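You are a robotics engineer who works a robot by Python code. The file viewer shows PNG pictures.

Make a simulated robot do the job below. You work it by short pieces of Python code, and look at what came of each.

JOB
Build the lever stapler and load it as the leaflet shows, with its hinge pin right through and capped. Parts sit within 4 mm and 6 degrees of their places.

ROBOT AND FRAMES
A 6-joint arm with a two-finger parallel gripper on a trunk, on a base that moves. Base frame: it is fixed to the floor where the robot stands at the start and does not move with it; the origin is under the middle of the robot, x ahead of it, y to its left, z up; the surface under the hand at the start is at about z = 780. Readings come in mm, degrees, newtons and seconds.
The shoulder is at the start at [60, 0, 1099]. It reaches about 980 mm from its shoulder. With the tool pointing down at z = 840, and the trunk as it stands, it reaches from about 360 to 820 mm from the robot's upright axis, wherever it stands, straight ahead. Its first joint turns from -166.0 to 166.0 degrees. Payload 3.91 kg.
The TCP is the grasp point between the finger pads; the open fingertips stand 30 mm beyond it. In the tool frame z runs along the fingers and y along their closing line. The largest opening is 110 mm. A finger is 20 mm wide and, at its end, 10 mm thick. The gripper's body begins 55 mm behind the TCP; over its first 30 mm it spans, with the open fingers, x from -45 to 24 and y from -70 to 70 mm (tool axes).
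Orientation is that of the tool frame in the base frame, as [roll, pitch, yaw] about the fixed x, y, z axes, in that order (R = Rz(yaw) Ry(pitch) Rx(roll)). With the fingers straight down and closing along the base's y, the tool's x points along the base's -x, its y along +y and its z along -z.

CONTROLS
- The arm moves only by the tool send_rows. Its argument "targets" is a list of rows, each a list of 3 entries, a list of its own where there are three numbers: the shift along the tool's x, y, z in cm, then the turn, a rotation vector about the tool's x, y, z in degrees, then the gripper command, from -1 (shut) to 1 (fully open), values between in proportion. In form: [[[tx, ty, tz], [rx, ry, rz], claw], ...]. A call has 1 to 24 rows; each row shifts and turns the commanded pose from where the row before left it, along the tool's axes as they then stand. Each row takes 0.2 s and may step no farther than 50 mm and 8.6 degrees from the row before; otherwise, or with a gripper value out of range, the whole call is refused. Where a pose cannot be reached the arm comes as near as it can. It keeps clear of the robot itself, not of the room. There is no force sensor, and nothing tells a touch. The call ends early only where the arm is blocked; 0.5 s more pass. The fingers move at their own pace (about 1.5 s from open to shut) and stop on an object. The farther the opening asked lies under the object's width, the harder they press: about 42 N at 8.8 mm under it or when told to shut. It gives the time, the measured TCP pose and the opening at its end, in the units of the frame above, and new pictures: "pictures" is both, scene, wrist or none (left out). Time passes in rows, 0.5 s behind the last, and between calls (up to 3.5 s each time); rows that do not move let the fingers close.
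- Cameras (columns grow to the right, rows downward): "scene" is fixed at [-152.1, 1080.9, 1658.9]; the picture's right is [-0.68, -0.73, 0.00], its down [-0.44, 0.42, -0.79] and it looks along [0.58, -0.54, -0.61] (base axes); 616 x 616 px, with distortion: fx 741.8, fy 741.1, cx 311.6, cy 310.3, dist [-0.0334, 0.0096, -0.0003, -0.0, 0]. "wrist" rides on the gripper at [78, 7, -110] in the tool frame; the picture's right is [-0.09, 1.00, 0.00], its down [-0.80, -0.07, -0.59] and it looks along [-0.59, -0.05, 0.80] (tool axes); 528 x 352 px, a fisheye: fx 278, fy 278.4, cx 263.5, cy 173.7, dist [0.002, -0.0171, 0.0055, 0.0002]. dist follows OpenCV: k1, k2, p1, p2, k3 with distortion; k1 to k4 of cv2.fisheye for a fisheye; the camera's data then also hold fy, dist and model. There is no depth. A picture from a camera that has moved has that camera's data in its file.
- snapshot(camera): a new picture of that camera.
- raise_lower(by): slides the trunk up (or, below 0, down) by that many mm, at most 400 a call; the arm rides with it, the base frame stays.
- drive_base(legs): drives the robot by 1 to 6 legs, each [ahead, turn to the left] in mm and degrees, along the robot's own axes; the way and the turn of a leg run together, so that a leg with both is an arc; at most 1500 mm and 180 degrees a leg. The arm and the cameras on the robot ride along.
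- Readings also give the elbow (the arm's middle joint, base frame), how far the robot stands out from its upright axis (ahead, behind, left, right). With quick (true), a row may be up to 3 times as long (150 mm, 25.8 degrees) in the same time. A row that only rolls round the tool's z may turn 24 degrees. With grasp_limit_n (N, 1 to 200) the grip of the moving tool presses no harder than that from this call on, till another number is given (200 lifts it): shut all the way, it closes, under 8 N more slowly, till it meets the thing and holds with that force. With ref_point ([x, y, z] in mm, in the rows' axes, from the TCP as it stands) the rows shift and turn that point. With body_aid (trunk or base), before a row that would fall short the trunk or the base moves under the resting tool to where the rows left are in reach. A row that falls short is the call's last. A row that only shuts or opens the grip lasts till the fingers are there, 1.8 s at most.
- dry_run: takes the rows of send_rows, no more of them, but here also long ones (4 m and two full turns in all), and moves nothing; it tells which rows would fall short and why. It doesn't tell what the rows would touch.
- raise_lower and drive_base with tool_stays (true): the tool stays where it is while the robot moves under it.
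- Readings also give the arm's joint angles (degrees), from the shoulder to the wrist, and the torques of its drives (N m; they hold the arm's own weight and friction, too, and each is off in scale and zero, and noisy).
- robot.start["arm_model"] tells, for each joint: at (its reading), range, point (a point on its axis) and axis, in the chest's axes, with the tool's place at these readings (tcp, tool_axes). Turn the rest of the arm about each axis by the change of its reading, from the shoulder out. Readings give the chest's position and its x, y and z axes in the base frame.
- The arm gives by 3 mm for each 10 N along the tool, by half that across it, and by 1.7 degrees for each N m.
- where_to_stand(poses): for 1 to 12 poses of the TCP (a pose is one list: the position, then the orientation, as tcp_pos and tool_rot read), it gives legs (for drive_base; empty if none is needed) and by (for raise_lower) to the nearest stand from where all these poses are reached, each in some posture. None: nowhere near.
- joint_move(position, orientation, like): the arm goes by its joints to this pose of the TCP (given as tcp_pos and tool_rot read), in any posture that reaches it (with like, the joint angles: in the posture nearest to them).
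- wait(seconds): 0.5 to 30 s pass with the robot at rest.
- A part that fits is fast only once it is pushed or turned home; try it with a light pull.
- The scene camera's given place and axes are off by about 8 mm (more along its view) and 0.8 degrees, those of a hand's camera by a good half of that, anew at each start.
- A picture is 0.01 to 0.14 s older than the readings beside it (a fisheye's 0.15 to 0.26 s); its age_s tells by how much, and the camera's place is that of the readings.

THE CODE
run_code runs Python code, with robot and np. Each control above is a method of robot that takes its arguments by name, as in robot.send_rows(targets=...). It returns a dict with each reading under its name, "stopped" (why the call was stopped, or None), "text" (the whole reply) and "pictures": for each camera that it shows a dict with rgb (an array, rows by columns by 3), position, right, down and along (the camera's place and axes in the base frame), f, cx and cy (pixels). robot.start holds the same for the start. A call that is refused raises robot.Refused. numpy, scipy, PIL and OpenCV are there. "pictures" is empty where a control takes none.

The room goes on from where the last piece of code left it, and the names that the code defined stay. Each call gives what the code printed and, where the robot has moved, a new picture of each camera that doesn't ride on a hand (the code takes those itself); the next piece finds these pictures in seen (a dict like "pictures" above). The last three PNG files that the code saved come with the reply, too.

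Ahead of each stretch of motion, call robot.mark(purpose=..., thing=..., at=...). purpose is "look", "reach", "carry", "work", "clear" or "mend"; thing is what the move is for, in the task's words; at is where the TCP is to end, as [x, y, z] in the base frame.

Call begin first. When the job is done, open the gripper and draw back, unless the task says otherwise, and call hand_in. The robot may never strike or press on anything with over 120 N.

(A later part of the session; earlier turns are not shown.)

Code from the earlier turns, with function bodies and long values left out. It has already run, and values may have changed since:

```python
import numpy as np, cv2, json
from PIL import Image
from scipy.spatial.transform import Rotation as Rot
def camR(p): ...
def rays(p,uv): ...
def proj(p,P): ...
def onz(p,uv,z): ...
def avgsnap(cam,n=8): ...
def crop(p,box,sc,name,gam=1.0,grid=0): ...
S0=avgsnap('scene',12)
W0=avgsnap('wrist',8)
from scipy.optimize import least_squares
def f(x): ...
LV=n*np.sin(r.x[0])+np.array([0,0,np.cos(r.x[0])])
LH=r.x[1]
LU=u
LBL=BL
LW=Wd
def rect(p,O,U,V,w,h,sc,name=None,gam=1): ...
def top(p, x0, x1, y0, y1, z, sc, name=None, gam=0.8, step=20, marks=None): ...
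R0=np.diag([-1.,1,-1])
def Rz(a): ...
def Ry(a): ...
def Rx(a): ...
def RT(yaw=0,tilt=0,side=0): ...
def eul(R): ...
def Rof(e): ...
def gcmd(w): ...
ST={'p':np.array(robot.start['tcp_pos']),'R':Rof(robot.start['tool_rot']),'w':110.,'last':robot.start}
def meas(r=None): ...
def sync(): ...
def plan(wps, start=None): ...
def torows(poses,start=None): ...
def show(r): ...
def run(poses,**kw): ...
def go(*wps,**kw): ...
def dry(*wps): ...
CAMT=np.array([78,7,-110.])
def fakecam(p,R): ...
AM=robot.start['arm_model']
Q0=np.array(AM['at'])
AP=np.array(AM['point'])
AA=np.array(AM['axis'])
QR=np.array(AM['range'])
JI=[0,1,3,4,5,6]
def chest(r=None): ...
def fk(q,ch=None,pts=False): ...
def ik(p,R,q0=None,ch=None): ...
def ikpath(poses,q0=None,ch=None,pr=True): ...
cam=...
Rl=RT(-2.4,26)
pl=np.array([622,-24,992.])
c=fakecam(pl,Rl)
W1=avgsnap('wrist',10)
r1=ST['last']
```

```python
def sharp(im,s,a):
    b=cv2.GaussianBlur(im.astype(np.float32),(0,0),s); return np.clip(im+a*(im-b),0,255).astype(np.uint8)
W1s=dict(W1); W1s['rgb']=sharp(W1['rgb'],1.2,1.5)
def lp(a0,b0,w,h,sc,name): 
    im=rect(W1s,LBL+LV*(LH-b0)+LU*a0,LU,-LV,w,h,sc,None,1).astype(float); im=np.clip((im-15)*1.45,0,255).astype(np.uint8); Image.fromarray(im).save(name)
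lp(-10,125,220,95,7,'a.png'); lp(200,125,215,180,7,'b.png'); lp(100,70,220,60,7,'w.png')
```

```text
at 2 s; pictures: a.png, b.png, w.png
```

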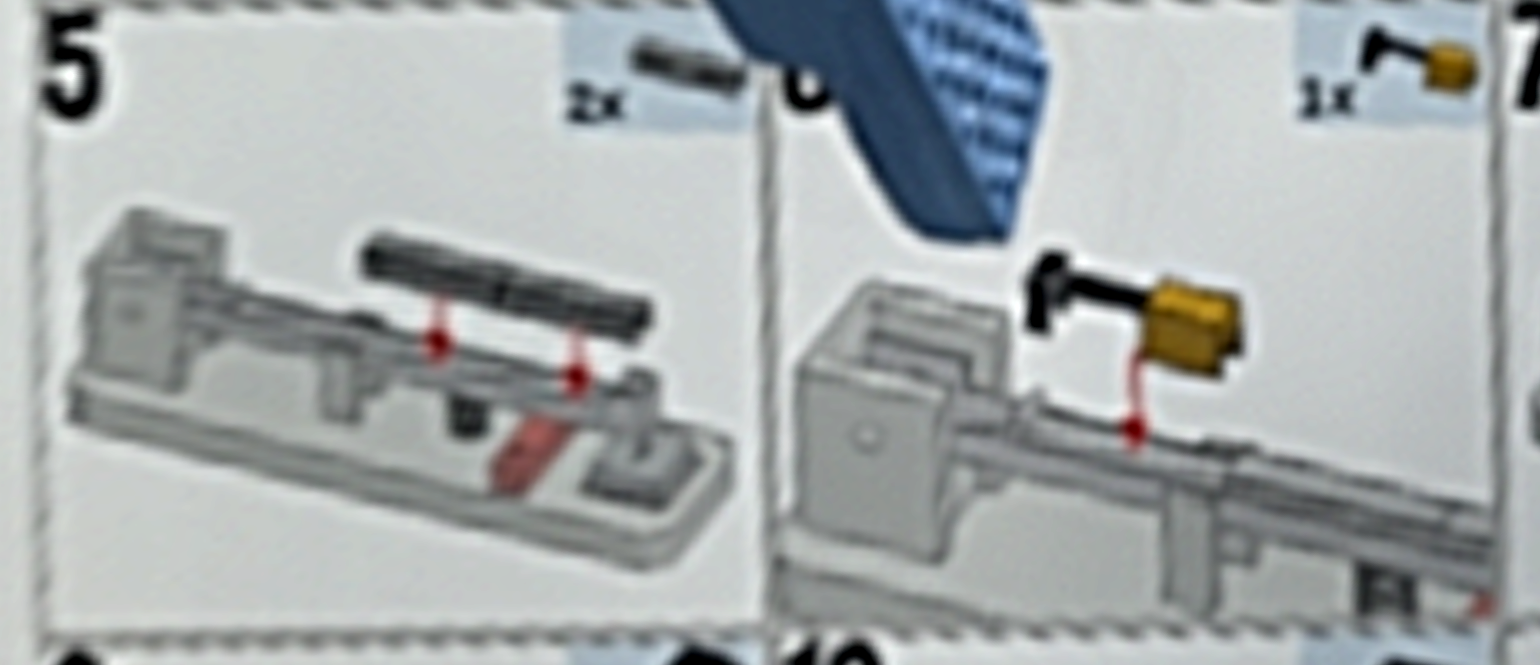

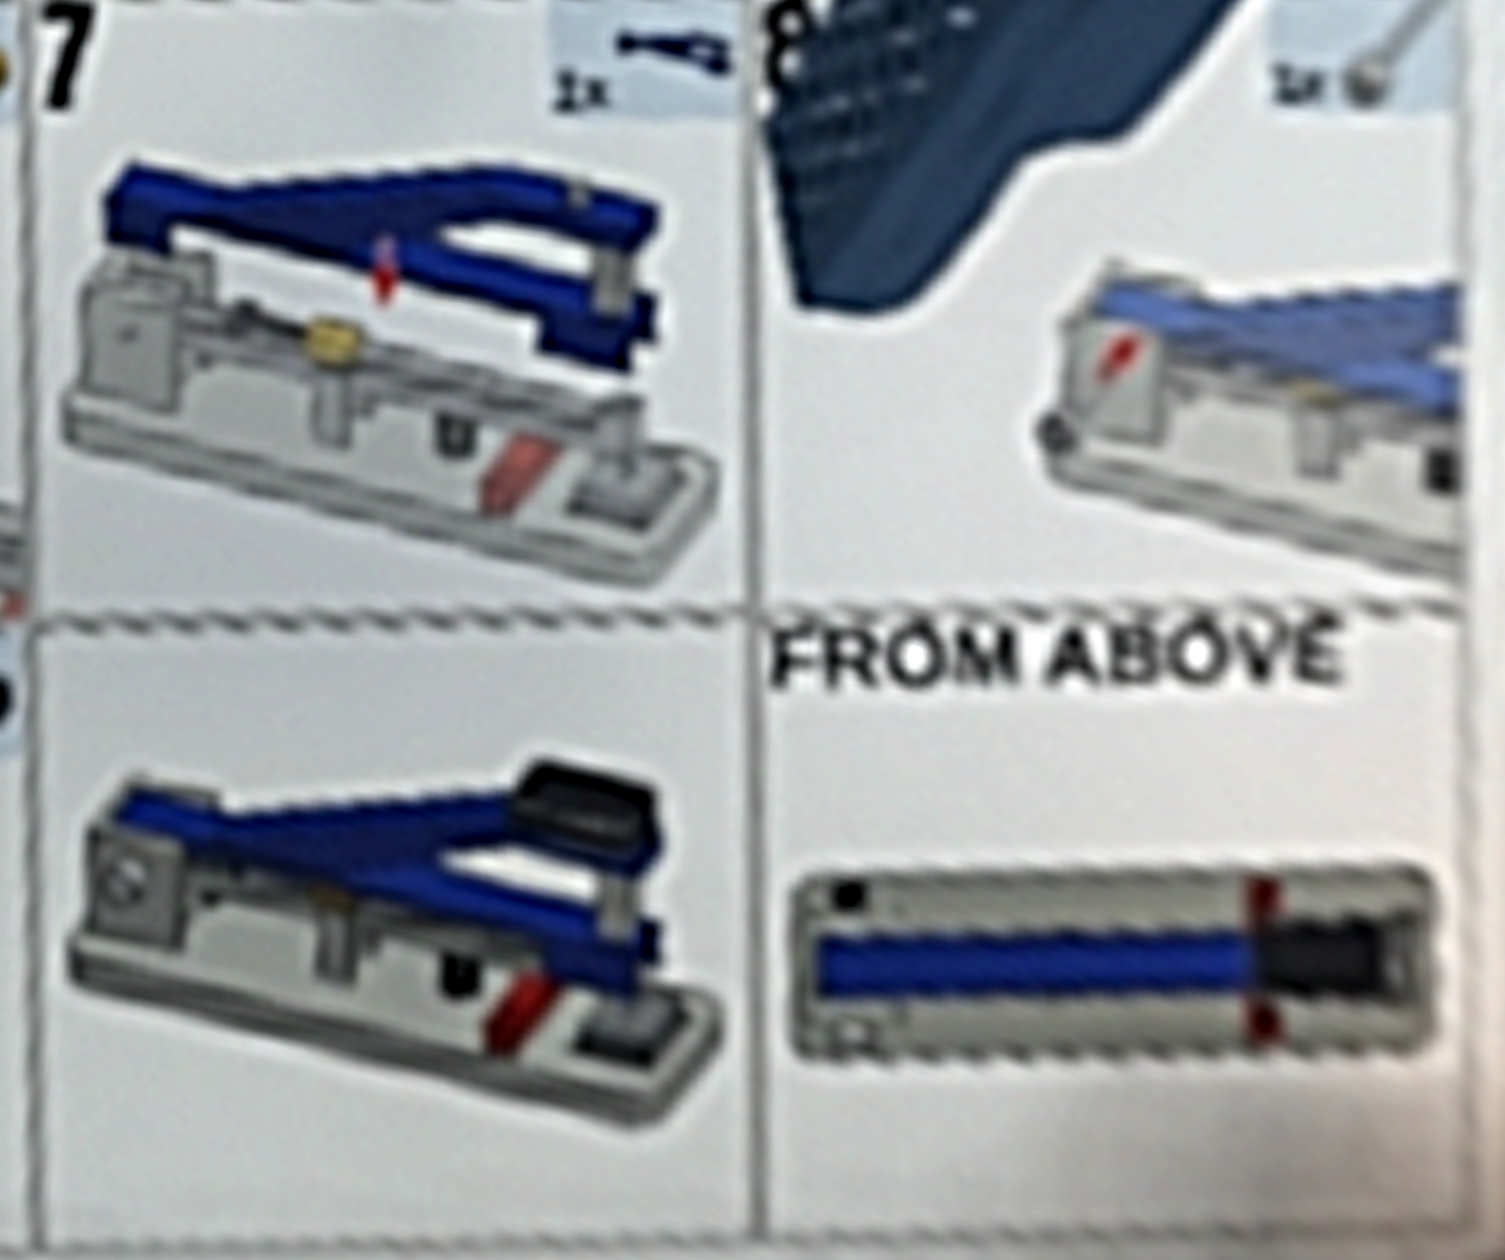

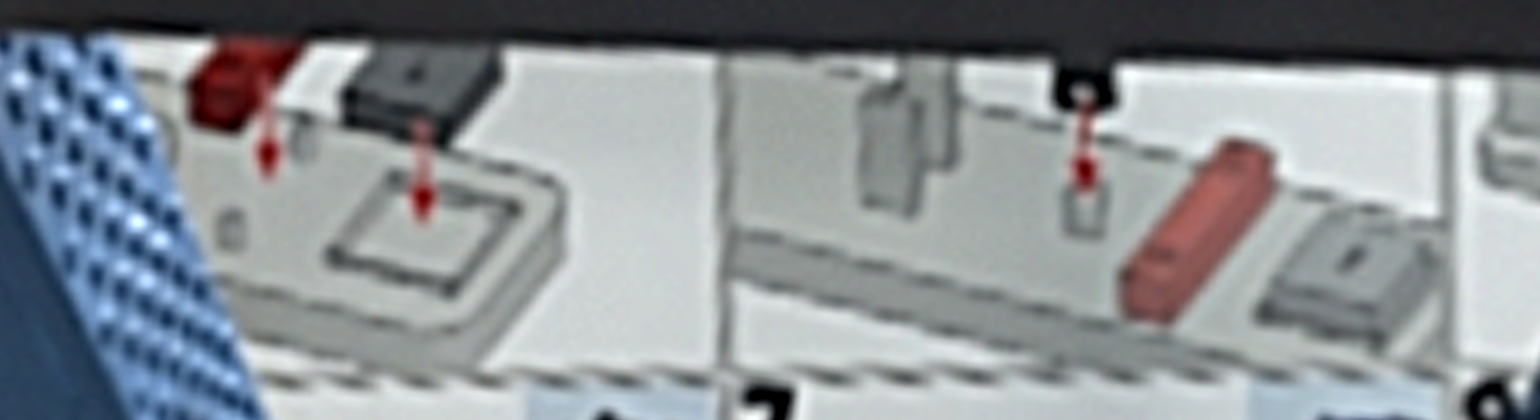

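```python
print('leg',onz(S0,(578,410),0), 'robot base',onz(S0,[(478,600),(500,555),(570,496)],250))
for z in (780,900,950,1000): print(z,onz(S0,[(115,502),(100,488),(85,458),(45,433)],z).round().tolist())
print('sorter foot',onz(S0,[(132,597),(118,575)],790))
def chs(x,y,h,z=1098.8): return (np.array([x,y,z]),Rz(h))
ch=chs(95,470,4)
for nm,p,R in [('spring',(875,660,820),RT(0)),('anvil',(865,570,818),RT(0)),('seat',(515,485,830),RT(4)),('seat90',(515,485,850),RT(94)),('lever',(465,-40,830),RT(-86)),('pin in',(465,690,850),RT(4,25)),('pin in45',(465,690,850),RT(4,45)),('cap',(560,690,850),RT(4,-45))]:
    print(nm,ik(np.array(p,float),R,[0,30,0,100,0,50,0],ch))
print(robot.where_to_stand(poses=[[875,660,820,180,0,180],[515,485,830,180,0,180],[465,-40,830,180,0,94]])['text'])
```

```text
leg [[ 477.94 -659.01   -0.  ]] robot base [[ 230.02  247.78  250.  ]
 [ 262.65  124.92  250.  ]
 [ 243.63 -128.98  250.  ]]
780 [[545.0, 820.0, 780.0], [583.0, 823.0, 780.0], [650.0, 810.0, 780.0], [741.0, 830.0, 780.0]]
900 [[450.0, 856.0, 900.0], [482.0, 858.0, 900.0], [541.0, 847.0, 900.0], [619.0, 865.0, 900.0]]
950 [[410.0, 871.0, 950.0], [440.0, 873.0, 950.0], [495.0, 862.0, 950.0], [568.0, 879.0, 950.0]]
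1000 [[370.0, 886.0, 1000.0], [399.0, 888.0, 1000.0], [449.0, 878.0, 1000.0], [518.0, 893.0, 1000.0]]
sorter foot [[390.64 887.92 790.  ]
 [430.65 884.   790.  ]]
spring (array([-10.47,  75.94,   0.  ,  41.11,   0.  ,  62.96,  14.47]), np.float64(2.8412914068479503e-13))
anvil (array([-3.69, 70.2 ,  0.  , 53.89,  0.  , 55.92,  7.69]), np.float64(3.7187699619007427e-13))
seat (array([  2.27,  36.96,   0.  , 134.91,  -0.  ,   8.14,  -2.27]), np.float64(5.929639948810607e-13))
seat90 (array([  2.27,  33.64,   0.  , 135.41,  -0.  ,  10.95, -92.26]), np.float64(2.606133623812684e-13))
lever (array([62.89, 53.75,  0.  , 88.66, -0.01, 37.6 , 27.12]), np.float64(1.4513180259712179e-11))
pin in (array([-39.16,  35.04,   0.  , 143.66,  41.01, -24.  ,  -2.03]), np.float64(7.135825718168301e-13))
pin in45 (array([-47.64,  43.23,   0.  , 147.  ,  42.7 , -51.82,   8.7 ]), np.float64(6.994520966946479))
cap (array([-18.35,  57.55,   0.  ,  88.76,  13.18,  77.53,  10.3 ]), np.float64(2.3164637396925905e-13))
legs: [[0.0, 36.9], [375.0, 0.0], [0.0, -21.9]]
by: 0.0
at 2 s; pictures: scene
```

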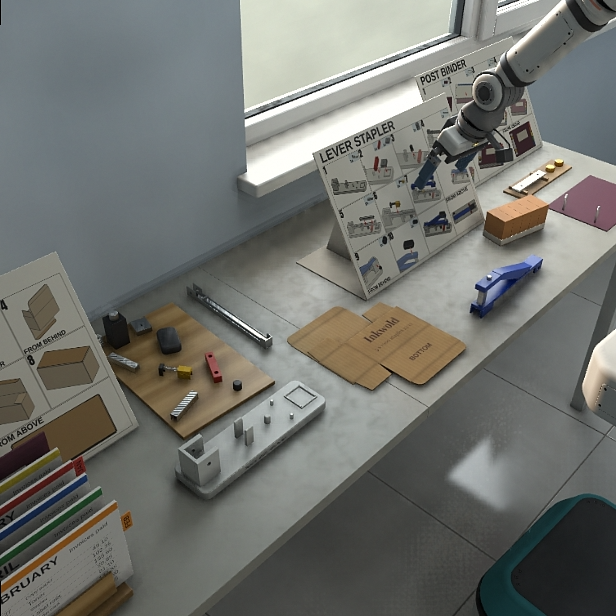

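```python
pt=np.array([490,-20,1060.])
robot.mark(purpose='reach',thing='paper stop (red bar)',at=[598,465,1060])
r=go((pt,RT(0,0),110,45))
r=robot.drive_base(legs=[[0,90],[290,0]]); print(r['text']); ST['last']=r; sync()
```

```text
t 2.8 tcp [489.2, -19.8, 1057.1] rot [179.9, 0.5, 180.0] w 109.9 stop None | err [-0.8  0.2 -2.9] [ 0.1 -0.5  0. ]
  q [2.7, 13.0, 0.0, 118.8, 0.2, 47.7, -2.8] tq [0.32, -13.23, -2.38, -7.94, -0.23, 0.3, 0.14]
t: 9.6
tcp_pos: [45.2, 778.2, 1056.1]
tool_rot: [180.0, 0.2, -90.4]
gripper_width: 109.9
joint angles: [2.6, 13.2, 0.0, 118.5, 0.0, 48.0, -2.6]
joint torques: [0.52, -13.66, -2.37, -7.72, -0.18, 0.37, 0.13]
elbow: [30.0, 473.2, 1480.0]
trunk travel left (down, up): [-524.0, 86.0]
robot x, y, heading: [18.9, 287.5, 89.8]
stands out: [537.0, 260.0, 263.0, 263.0]
chest position: [22.0, 288.6, 1098.7]
chest axes: [[0.0091, 1.0, -0.0004], [-1.0, 0.0091, 0.0], [0.0, 0.0004, 1.0]]
at 10 s; pictures: scene
```

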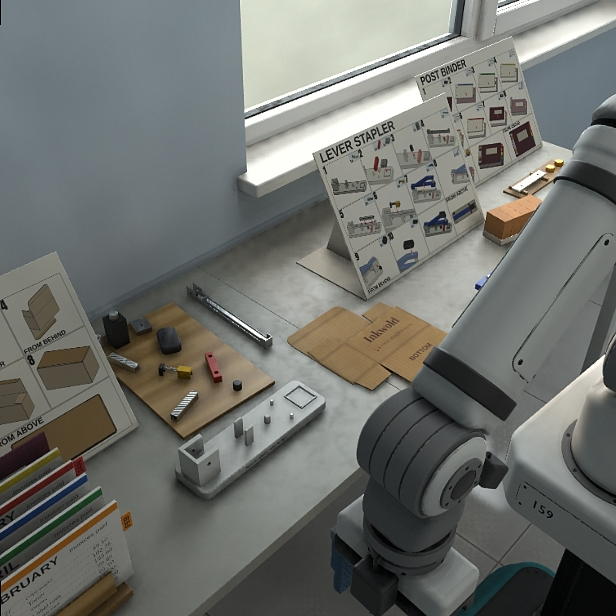

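```python
print(onz(S0,[(511,440),(540,405),(600,520)],935), onz(S0,[(508,495),(600,570)],850))
r=robot.drive_base(legs=[[156,-80]]); print(r['text']); ST['last']=r; sync()
W2=avgsnap('wrist',8); r2=r
crop(W2,(0,0,528,352),2.5,'w.png',.8)
_=top(W2,400,950,350,800,786,2.5,'a.png',.8)
```

```text
[[154.11 434.87 935.  ]
 [164.29 351.33 935.  ]
 [  7.65 464.62 935.  ]] [[134.31 446.06 850.  ]
 [-12.43 459.96 850.  ]]
t: 13.8
tcp_pos: [600.9, 494.5, 1057.1]
tool_rot: [180.0, 0.2, -170.6]
gripper_width: 109.9
joint angles: [2.7, 13.2, 0.0, 118.5, 0.0, 48.1, -2.8]
joint torques: [0.75, -13.83, -2.45, -7.46, -0.11, 0.27, 0.1]
elbow: [299.3, 459.5, 1478.7]
trunk travel left (down, up): [-524.0, 86.0]
robot x, y, heading: [113.4, 432.8, 9.4]
stands out: [537.0, 260.0, 263.0, 263.0]
chest position: [113.8, 434.4, 1098.1]
chest axes: [[0.987, 0.161, -0.0004], [-0.161, 0.987, 0.0001], [0.0004, 0.0, 1.0]]
at 14 s; pictures: scene, w.png, a.png
```

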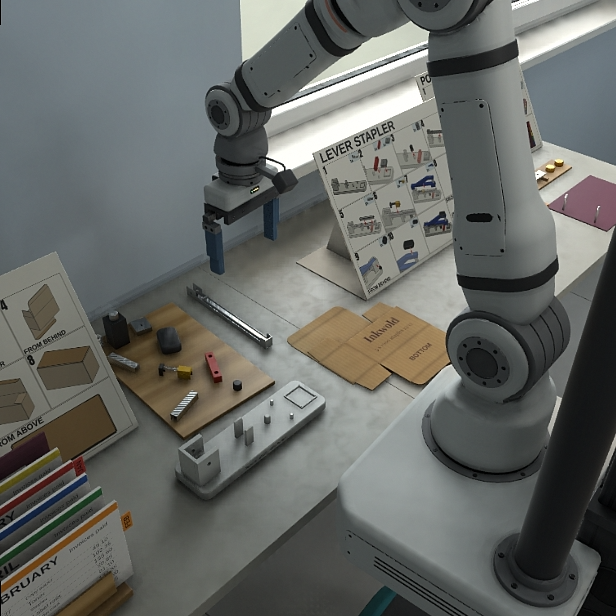

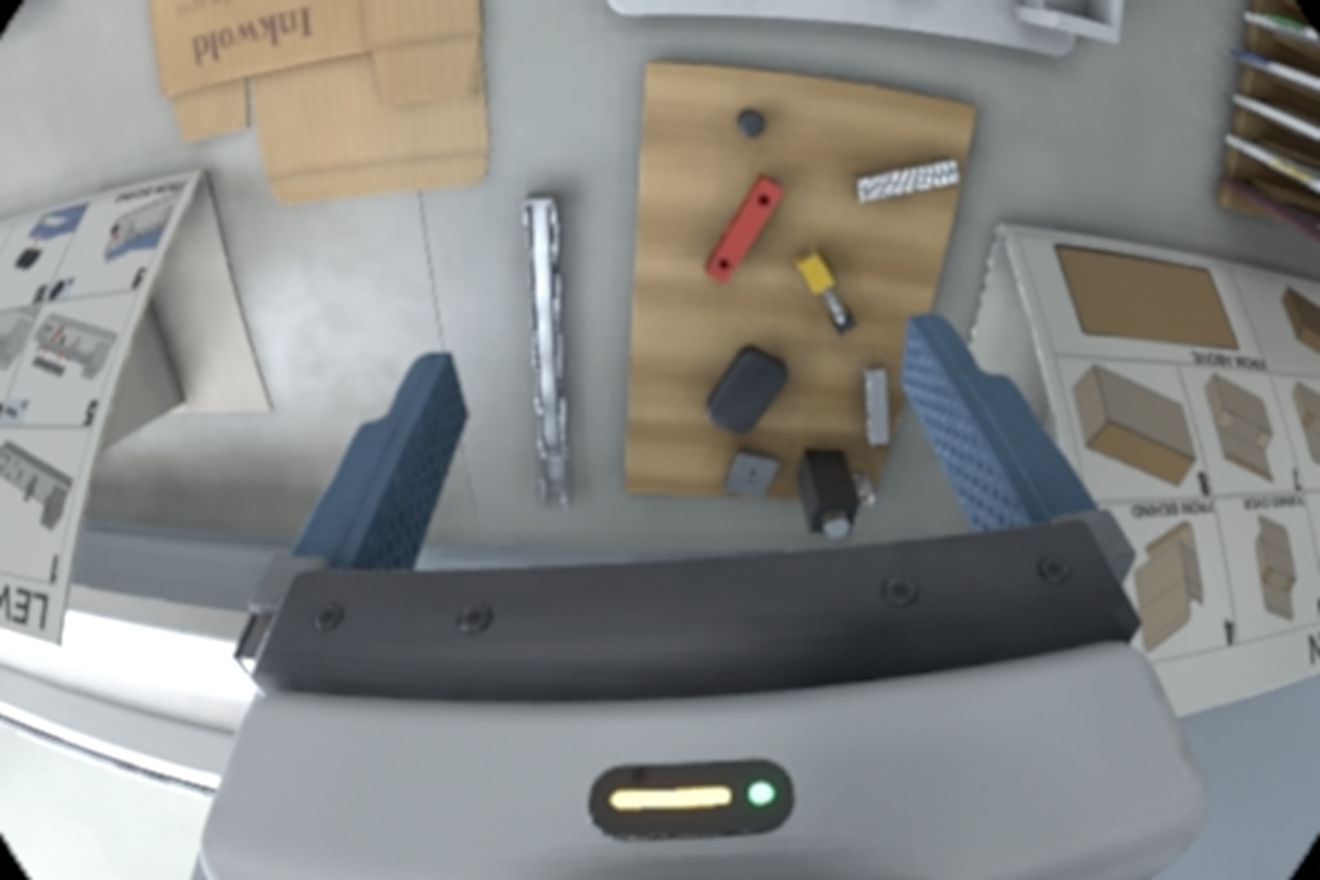

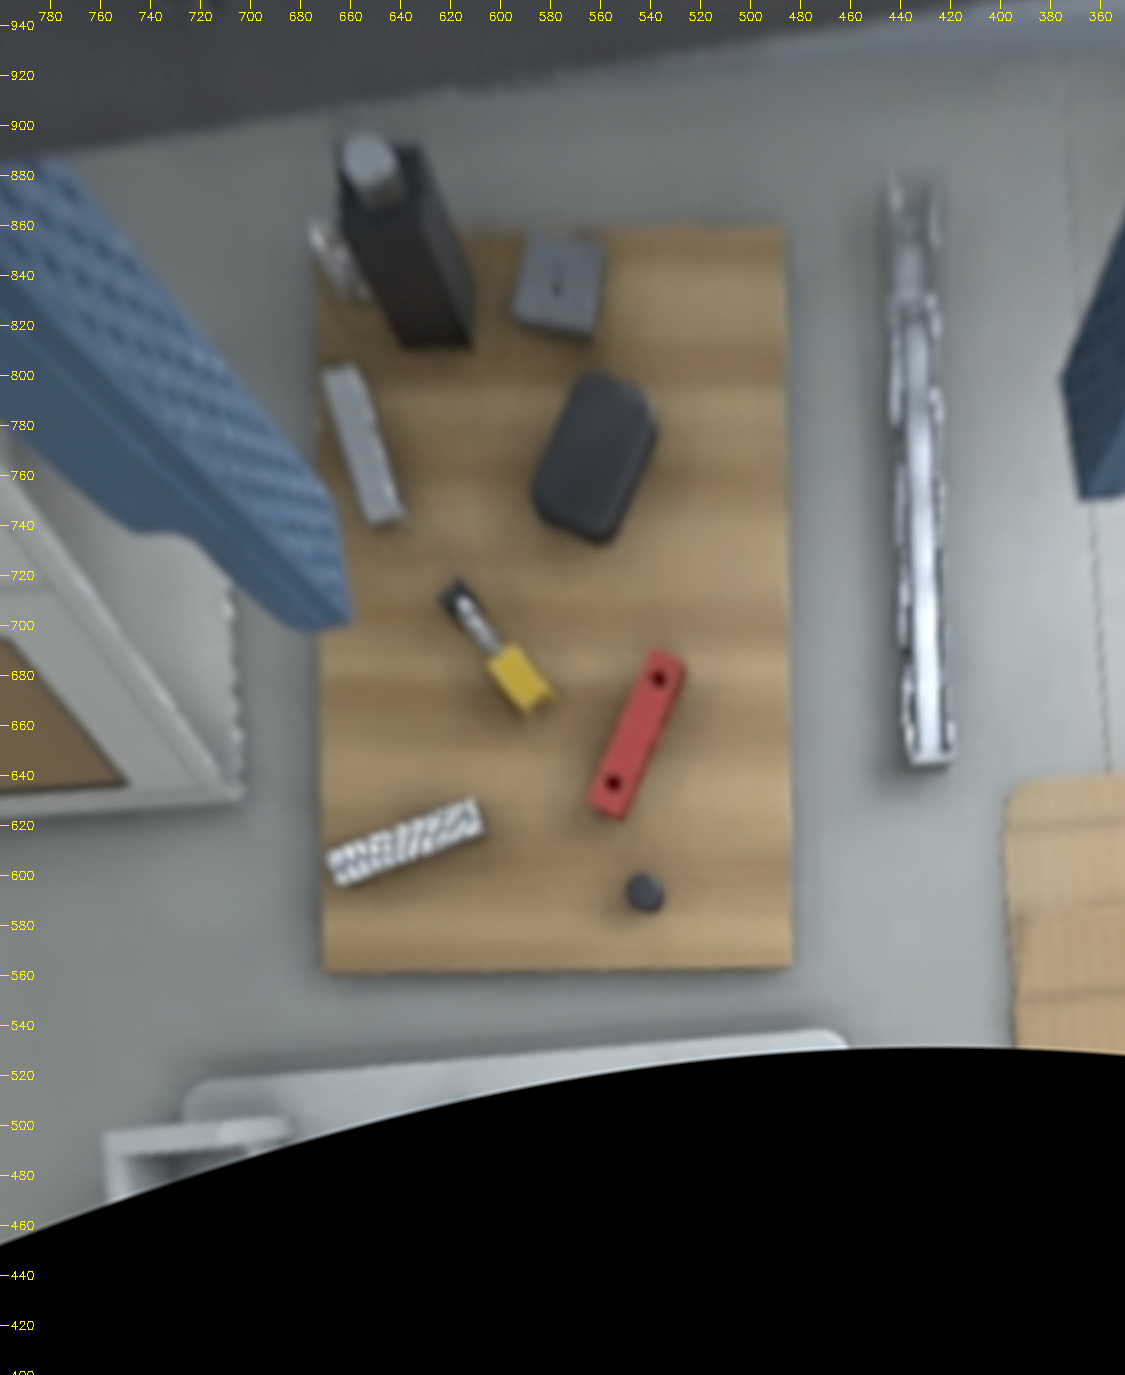

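```python
VIEWS={}
def reg(name,p,r):
    tp,tR=meas(r); VIEWS[name]={'pic':p,'tp':tp,'tR':tR,'w':r['gripper_width'],'q':r['joint angles']}
reg('w0',W0,robot.start); reg('w1',W1,r1); reg('w2',W2,r2)
for k,v in VIEWS.items():
    print(k,v['tR'].T@(v['pic']['position']-v['tp'])); print((v['tR'].T@camR(v['pic'])).round(4).tolist())
MP0=np.mean([v['tR'].T@(v['pic']['position']-v['tp']) for v in VIEWS.values()],0)
MR0=Rot.from_matrix([v['tR'].T@camR(v['pic']) for v in VIEWS.values()]).mean().as_matrix()
CAL={'w':np.zeros(6),'s':np.zeros(6)}
def mkcam(base,pos,R):
    c=dict(base); c['position']=pos; c['right'],c['down'],c['along']=R.T; return c
def toolcam(pic,x=None):
    x=CAL['w'] if x is None else x
    return mkcam(pic,MP0+x[:3],MR0@Rot.from_rotvec(np.radians(x[3:])).as_matrix())
def wcam(name,x=None,d=None):
    v=VIEWS[name]; t=toolcam(v['pic'],x); tp,tR=v['tp'],v['tR']
    d=v.get('d') if d is None else d
    if d is not None: tp=tp+d[:3]; tR=Rot.from_rotvec(np.radians(d[3:])).as_matrix()@tR
    return mkcam(v['pic'],tp+tR@t['position'],tR@camR(t))
def scam(pic=None,x=None):
    x=CAL['s'] if x is None else x; pic=pic or S0
    U,_,Vt=np.linalg.svd(camR(S0))
    return mkcam(pic,S0['position']+x[:3],U@Vt@Rot.from_rotvec(np.radians(x[3:])).as_matrix())
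def overlay(c,box,sc,name,pts=None,lines=None,gam=.8,grid=10):
    a=crop(c,box,sc,name,gam,grid).copy()
    def px(P): return (proj(c,P)-np.array(box[:2])+.5)*sc-.5
    if pts is not None:
        for q in px(pts): cv2.drawMarker(a,tuple(int(round(t)) for t in q),(0,255,0),cv2.MARKER_CROSS,9,1)
    if lines is not None:
        for L in lines:
            L=np.array(L,float); D=np.concatenate([np.linspace(L[i],L[i+1],8) for i in range(len(L)-1)])
            cv2.polylines(a,[(px(D)*16).round().astype(np.int32)],False,(0,255,0),1,cv2.LINE_AA,4)
    Image.fromarray(a).save(name); return a
def fingerlines(w):
    L=[]
    for s in(-1,1):
        h=w/2
        L+= [[(10,s*h,-30),(10,s*h,30),(-10,s*h,30),(-10,s*h,-30)],[(10,s*h,30),(10,s*(h+10),30),(10,s*(h+10),10)]]
    return L
tc=toolcam(W2)
_=overlay(tc,(110,120,210,240),9,'a.png',lines=fingerlines(109.9))
_=overlay(tc,(345,110,445,230),9,'b.png',lines=fingerlines(109.9))
S2=avgsnap('scene',8); tp,tR=meas()
_=overlay(scam(S2),(190,170,310,285),9,'w.png',lines=[tp+np.array(L)@tR.T for L in fingerlines(109.9)])
```

```text
w0 [  77.79    7.2  -110.16]
[[-0.0863, -0.8004, -0.5933], [0.9962, -0.0689, -0.0521], [0.0008, -0.5956, 0.8033]]
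w1 [  77.32    7.26 -111.16]
[[-0.088, -0.8025, -0.5901], [0.9961, -0.0707, -0.0524], [0.0004, -0.5925, 0.8056]]
w2 [  76.87    5.39 -109.57]
[[-0.0902, -0.801, -0.5918], [0.9959, -0.0725, -0.0535], [0.0001, -0.5942, 0.8043]]
at 14 s; pictures: a.png, b.png, w.png
```

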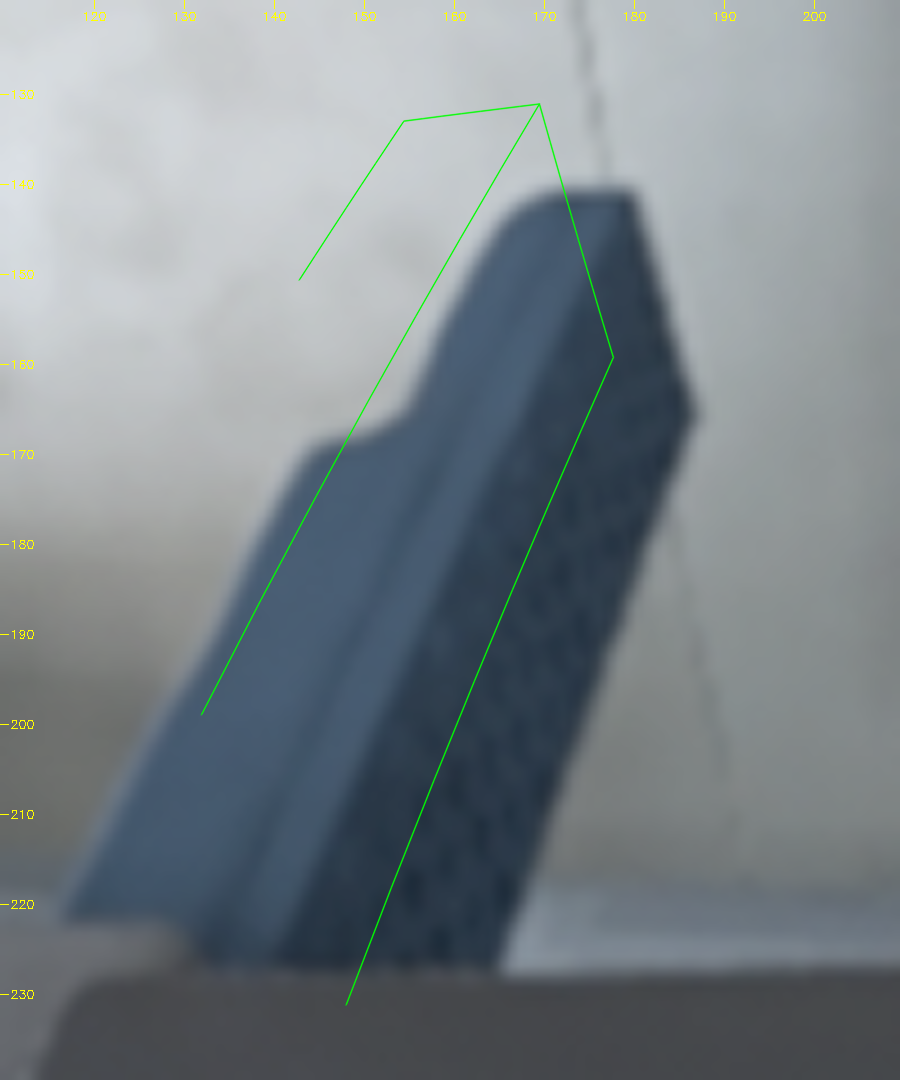

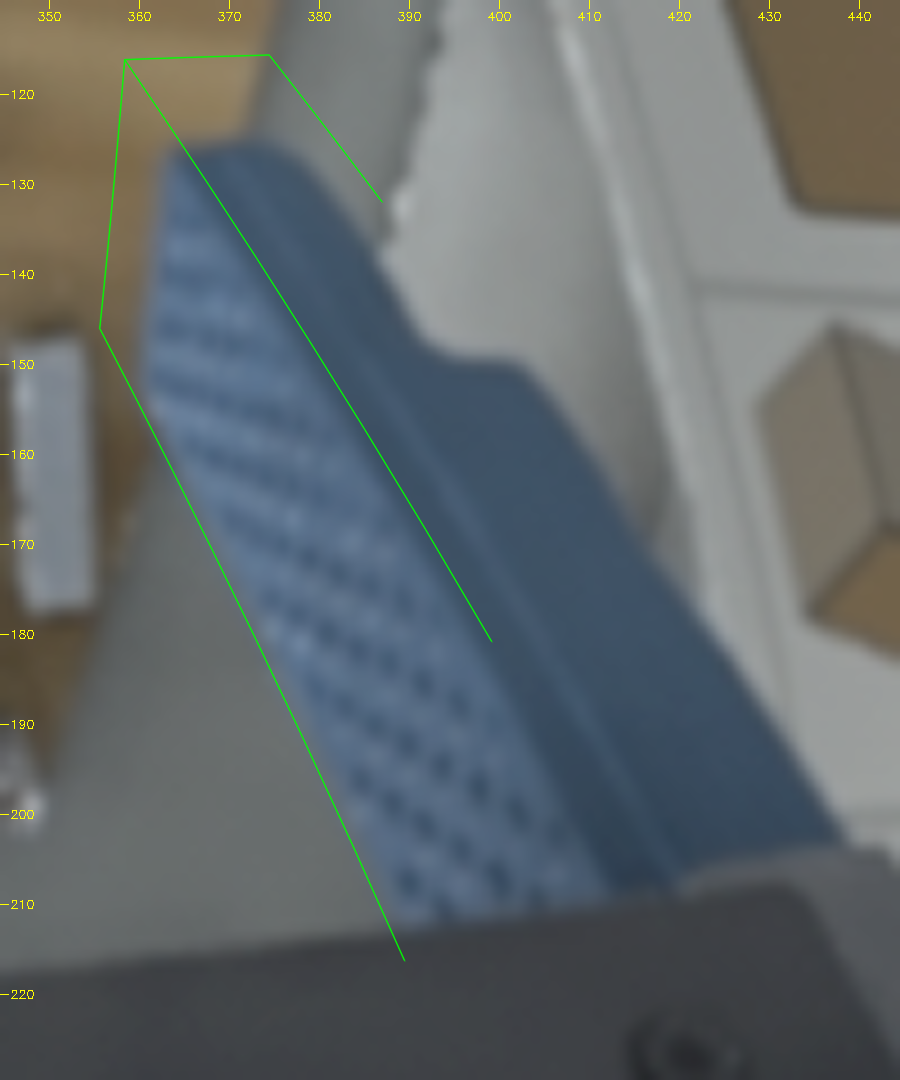

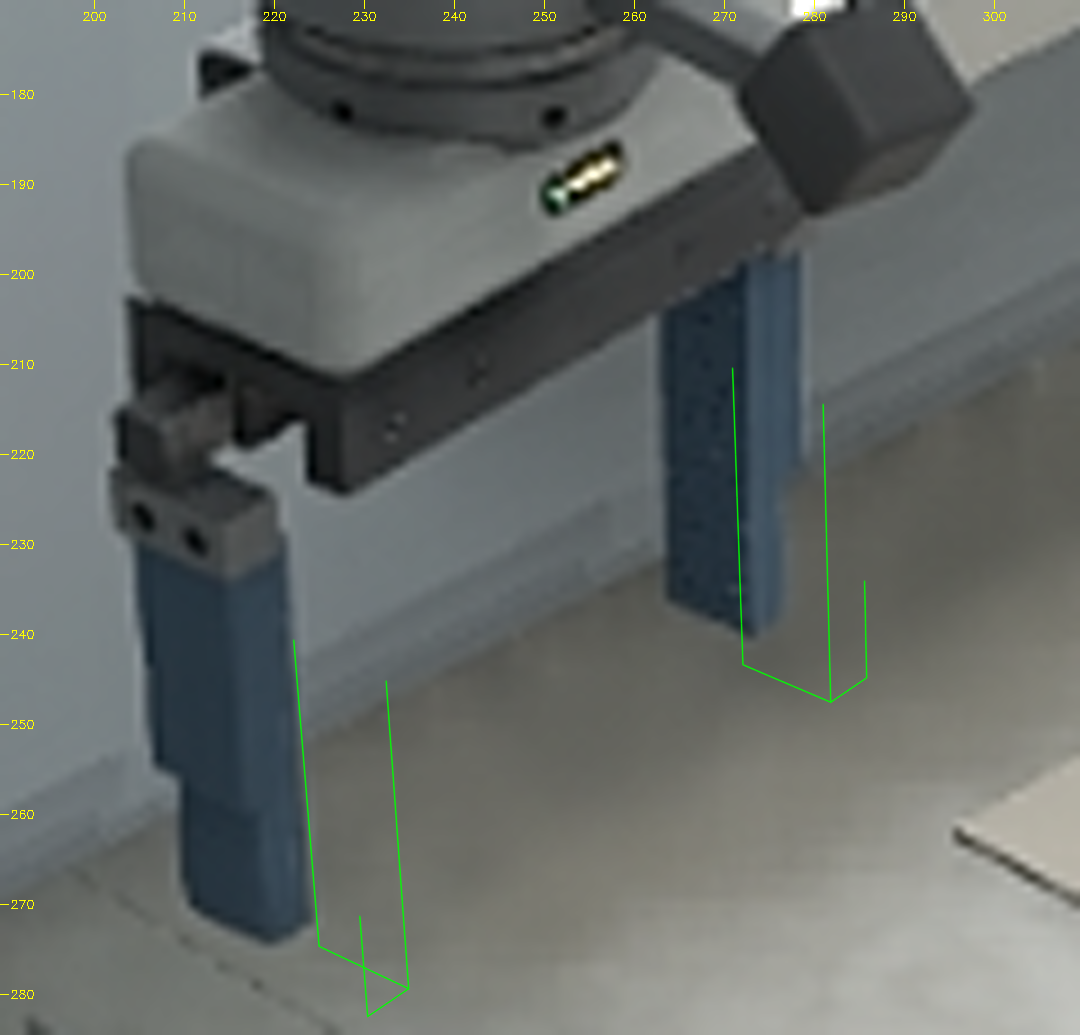

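```python
for i in range(3):
    s=robot.snapshot(camera='wrist'); print({k:v for k,v in s.items() if k not in('pictures','text')}); p=s['pictures']['wrist']; print(p['position'],camR(p).round(4).tolist())
print(s['text'])
for k,v in VIEWS.items():
    print(k,v['tp'],v['pic']['position'])
print(fk(r2['joint angles'],chest(r2)))
```

```text
{'stopped': None, 'taken': ''}
[ 523.8  487.2 1166.4] [[-0.0737, 0.8, 0.5954], [0.9973, 0.059, 0.0443], [0.0002, 0.597, -0.8022]]
{'stopped': None, 'taken': ''}
[ 523.8  487.2 1166.4] [[-0.0737, 0.8, 0.5954], [0.9973, 0.059, 0.0443], [0.0002, 0.597, -0.8022]]
{'stopped': None, 'taken': ''}
[ 523.8  487.2 1166.4] [[-0.0737, 0.8, 0.5954], [0.9973, 0.059, 0.0443], [0.0002, 0.597, -0.8022]]
taken
w0 [ 499.3  -23.1 1092.3] [ 421.7  -15.9 1202.6]
w1 [622.1 -24.  993.5] [ 504.3  -11.6 1059.5]
w2 [ 600.9  494.5 1057.1] [ 523.8  487.2 1166.4]
(array([ 600.31,  493.16, 1056.02]), array([[-0.99, -0.16,  0.  ],
       [-0.16,  0.99,  0.  ],
       [-0.  , -0.  , -1.  ]]))
at 14 s; pictures: none, as the robot has not moved
```

```python
v=VIEWS['w0']; MP0=v['tR'].T@(v['pic']['position']-v['tp']); U,_,Vt=np.linalg.svd(v['tR'].T@camR(v['pic'])); MR0=U@Vt
def toolfrom(p):
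    U,_,Vt=np.linalg.svd(camR(p)); R=U@Vt@MR0.T; return p['position']-R@MP0,R
for v in VIEWS.values(): v['tp'],v['tR']=toolfrom(v['pic'])
SC={'w2':S2,'w0':S0}
def view(name,n=6,scene=True):
    robot.snapshot(camera='wrist')
    p=avgsnap('wrist',n); tp,tR=toolfrom(p); r=ST['last']
    VIEWS[name]={'pic':p,'tp':tp,'tR':tR,'w':r['gripper_width'],'q':r['joint angles']}
    if scene: SC[name]=avgsnap('scene',n)
    print(name,'tcp',tp,'rot',eul(tR),'err',tp-ST['p'],np.degrees(Rot.from_matrix(tR@ST['R'].T).as_rotvec()))
    return p
ST['p'],ST['R']=VIEWS['w2']['tp'].copy(),VIEWS['w2']['tR'].copy()
robot.mark(purpose='reach',thing='paper stop (red bar)',at=[660,546,820])
r=go(((655,547,925),RT(-21.5),50,35))
p=view('w3'); crop(p,(0,0,528,352),2.5,'w.png',.8,20)
```

```text
t 15.4 tcp [654.5, 545.6, 925.6] rot [-179.9, 0.4, 158.7] w 50.1 stop None | err [-0.5 -1.4  0.6] [-0.24 -0.34  0.2 ]
  q [-2.4, 33.0, 0.0, 112.4, -0.3, 34.2, 33.6] tq [0.6, -20.2, -2.51, -6.04, -0.14, 0.19, 0.11]
w3 tcp [654.12 545.69 925.54] rot [179.93   0.23 158.53] err [-0.88 -1.31  0.54] [-0.02 -0.24  0.03]
at 15 s; pictures: scene, w.png
```

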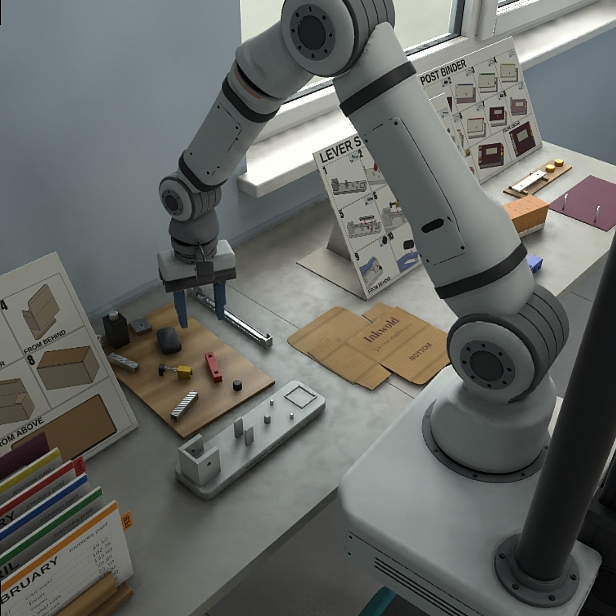

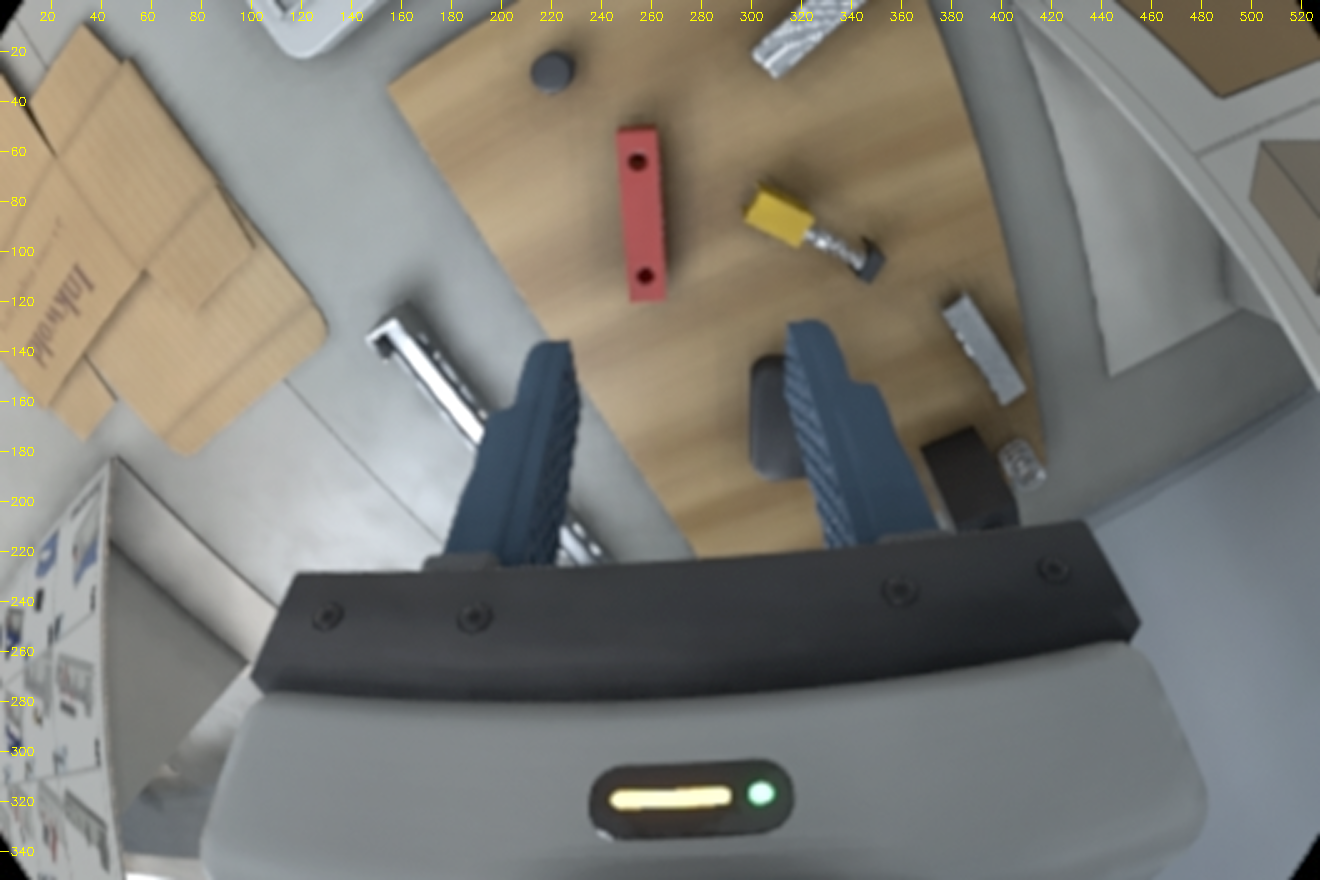

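```python
def pic(name): 
    return (S0 if name=='S' else SC[name[2:]] if name.startswith('S:') else VIEWS[name]['pic'])
def cam(name):
    return scam(pic(name)) if name.startswith('S') else wcam(name)
def sheet(items,name,h=10,sc=11,cols=6,gam=.8,norm=True):
    T=[]
    for it in items:
        vn,lab,uv=it[:3]; im=pic(vn)['rgb']; n=(2*h+1)*sc
        g=(np.arange(n)+.5)/sc-.5-h
        mx,my=np.meshgrid(g+uv[0],g+uv[1])
        a=cv2.remap(im,mx.astype(np.float32),my.astype(np.float32),cv2.INTER_CUBIC).astype(float)
        if norm: lo,hi=np.percentile(a,.5),np.percentile(a,99.5); a=(a-lo)/max(hi-lo,30)*235+10
        a=(np.clip(a/255,0,1)**gam*255).astype(np.uint8).copy(); c=n//2
        for d in(-1,1):
            cv2.line(a,(c+d*4,c),(c+d*sc*2,c),(0,255,0),1); cv2.line(a,(c,c+d*4),(c,c+d*sc*2),(0,255,0),1)
        cv2.putText(a,f'{vn} {lab} {uv[0]:.1f},{uv[1]:.1f}',(2,12),0,.42,(255,255,0),1); a[-1]=0;a[:,-1]=0; T.append(a)
    while len(T)%cols: T.append(T[0]*0)
    Image.fromarray(np.vstack([np.hstack(T[i:i+cols]) for i in range(0,len(T),cols)])).save(name)
OBS={
'rh1':{'w2':(305.3,79.7),'w3':(254.5,64.1),'S':(215.9,371.6)},
'rh2':{'w2':(289.3,104.9),'w3':(257.7,110.1),'S':(209.7,355.6)},
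'cap':{'w2':(300.1,48.9),'w3':(220.1,28.9),'S':(236.9,381.7)},
'bNR':{'w2':(258.9,24.5),'w3':(154.9,35.7),'S':(274.6,380.8)},
'bNL':{'w2':(390.1,42.1),'S':(183.3,436.5)},
'bFR':{'w2':(250.1,196.5),'S':(172.1,302.1)},
'anv':{'w2':(300.5,189.3),'S':(141.1,324.8)},
'lBL':{'w2':(80.9,68.1),'w3':(46.1,182.5),'S':(366.3,300)},
'foot':{'w2':(108.1,163.7),'S':(296,262.3)},
'cflap':{'w2':(98.2,50),'w3':(46,159.5),'S':(360.5,311)},
'lTL':{'w2':(24.5,257),'S':(312.8,153)},
'bxBR':{'w2':(400,90),'S':(138,425.5)},
'pinh':{'w2':(334.5,210.5),'S':(113.3,313)},
}
sheet([(v,k,uv) for k,o in OBS.items() for v,uv in o.items()],'a.png')
FO={}
sheet([('w2','Ln',(179.8,140.7)),('w2','Lf',(187,165.7)),('w2','Rn',(363,126)),('w2','Rf',(360.3,152.5)),('w3','Ln',(227.5,136)),('w3','Lf',(231.5,162)),('w3','Rn',(314.7,129)),('w3','Rf',(313.5,155))],'b.png',cols=4)
```

```text
at 15 s; pictures: a.png, b.png
```

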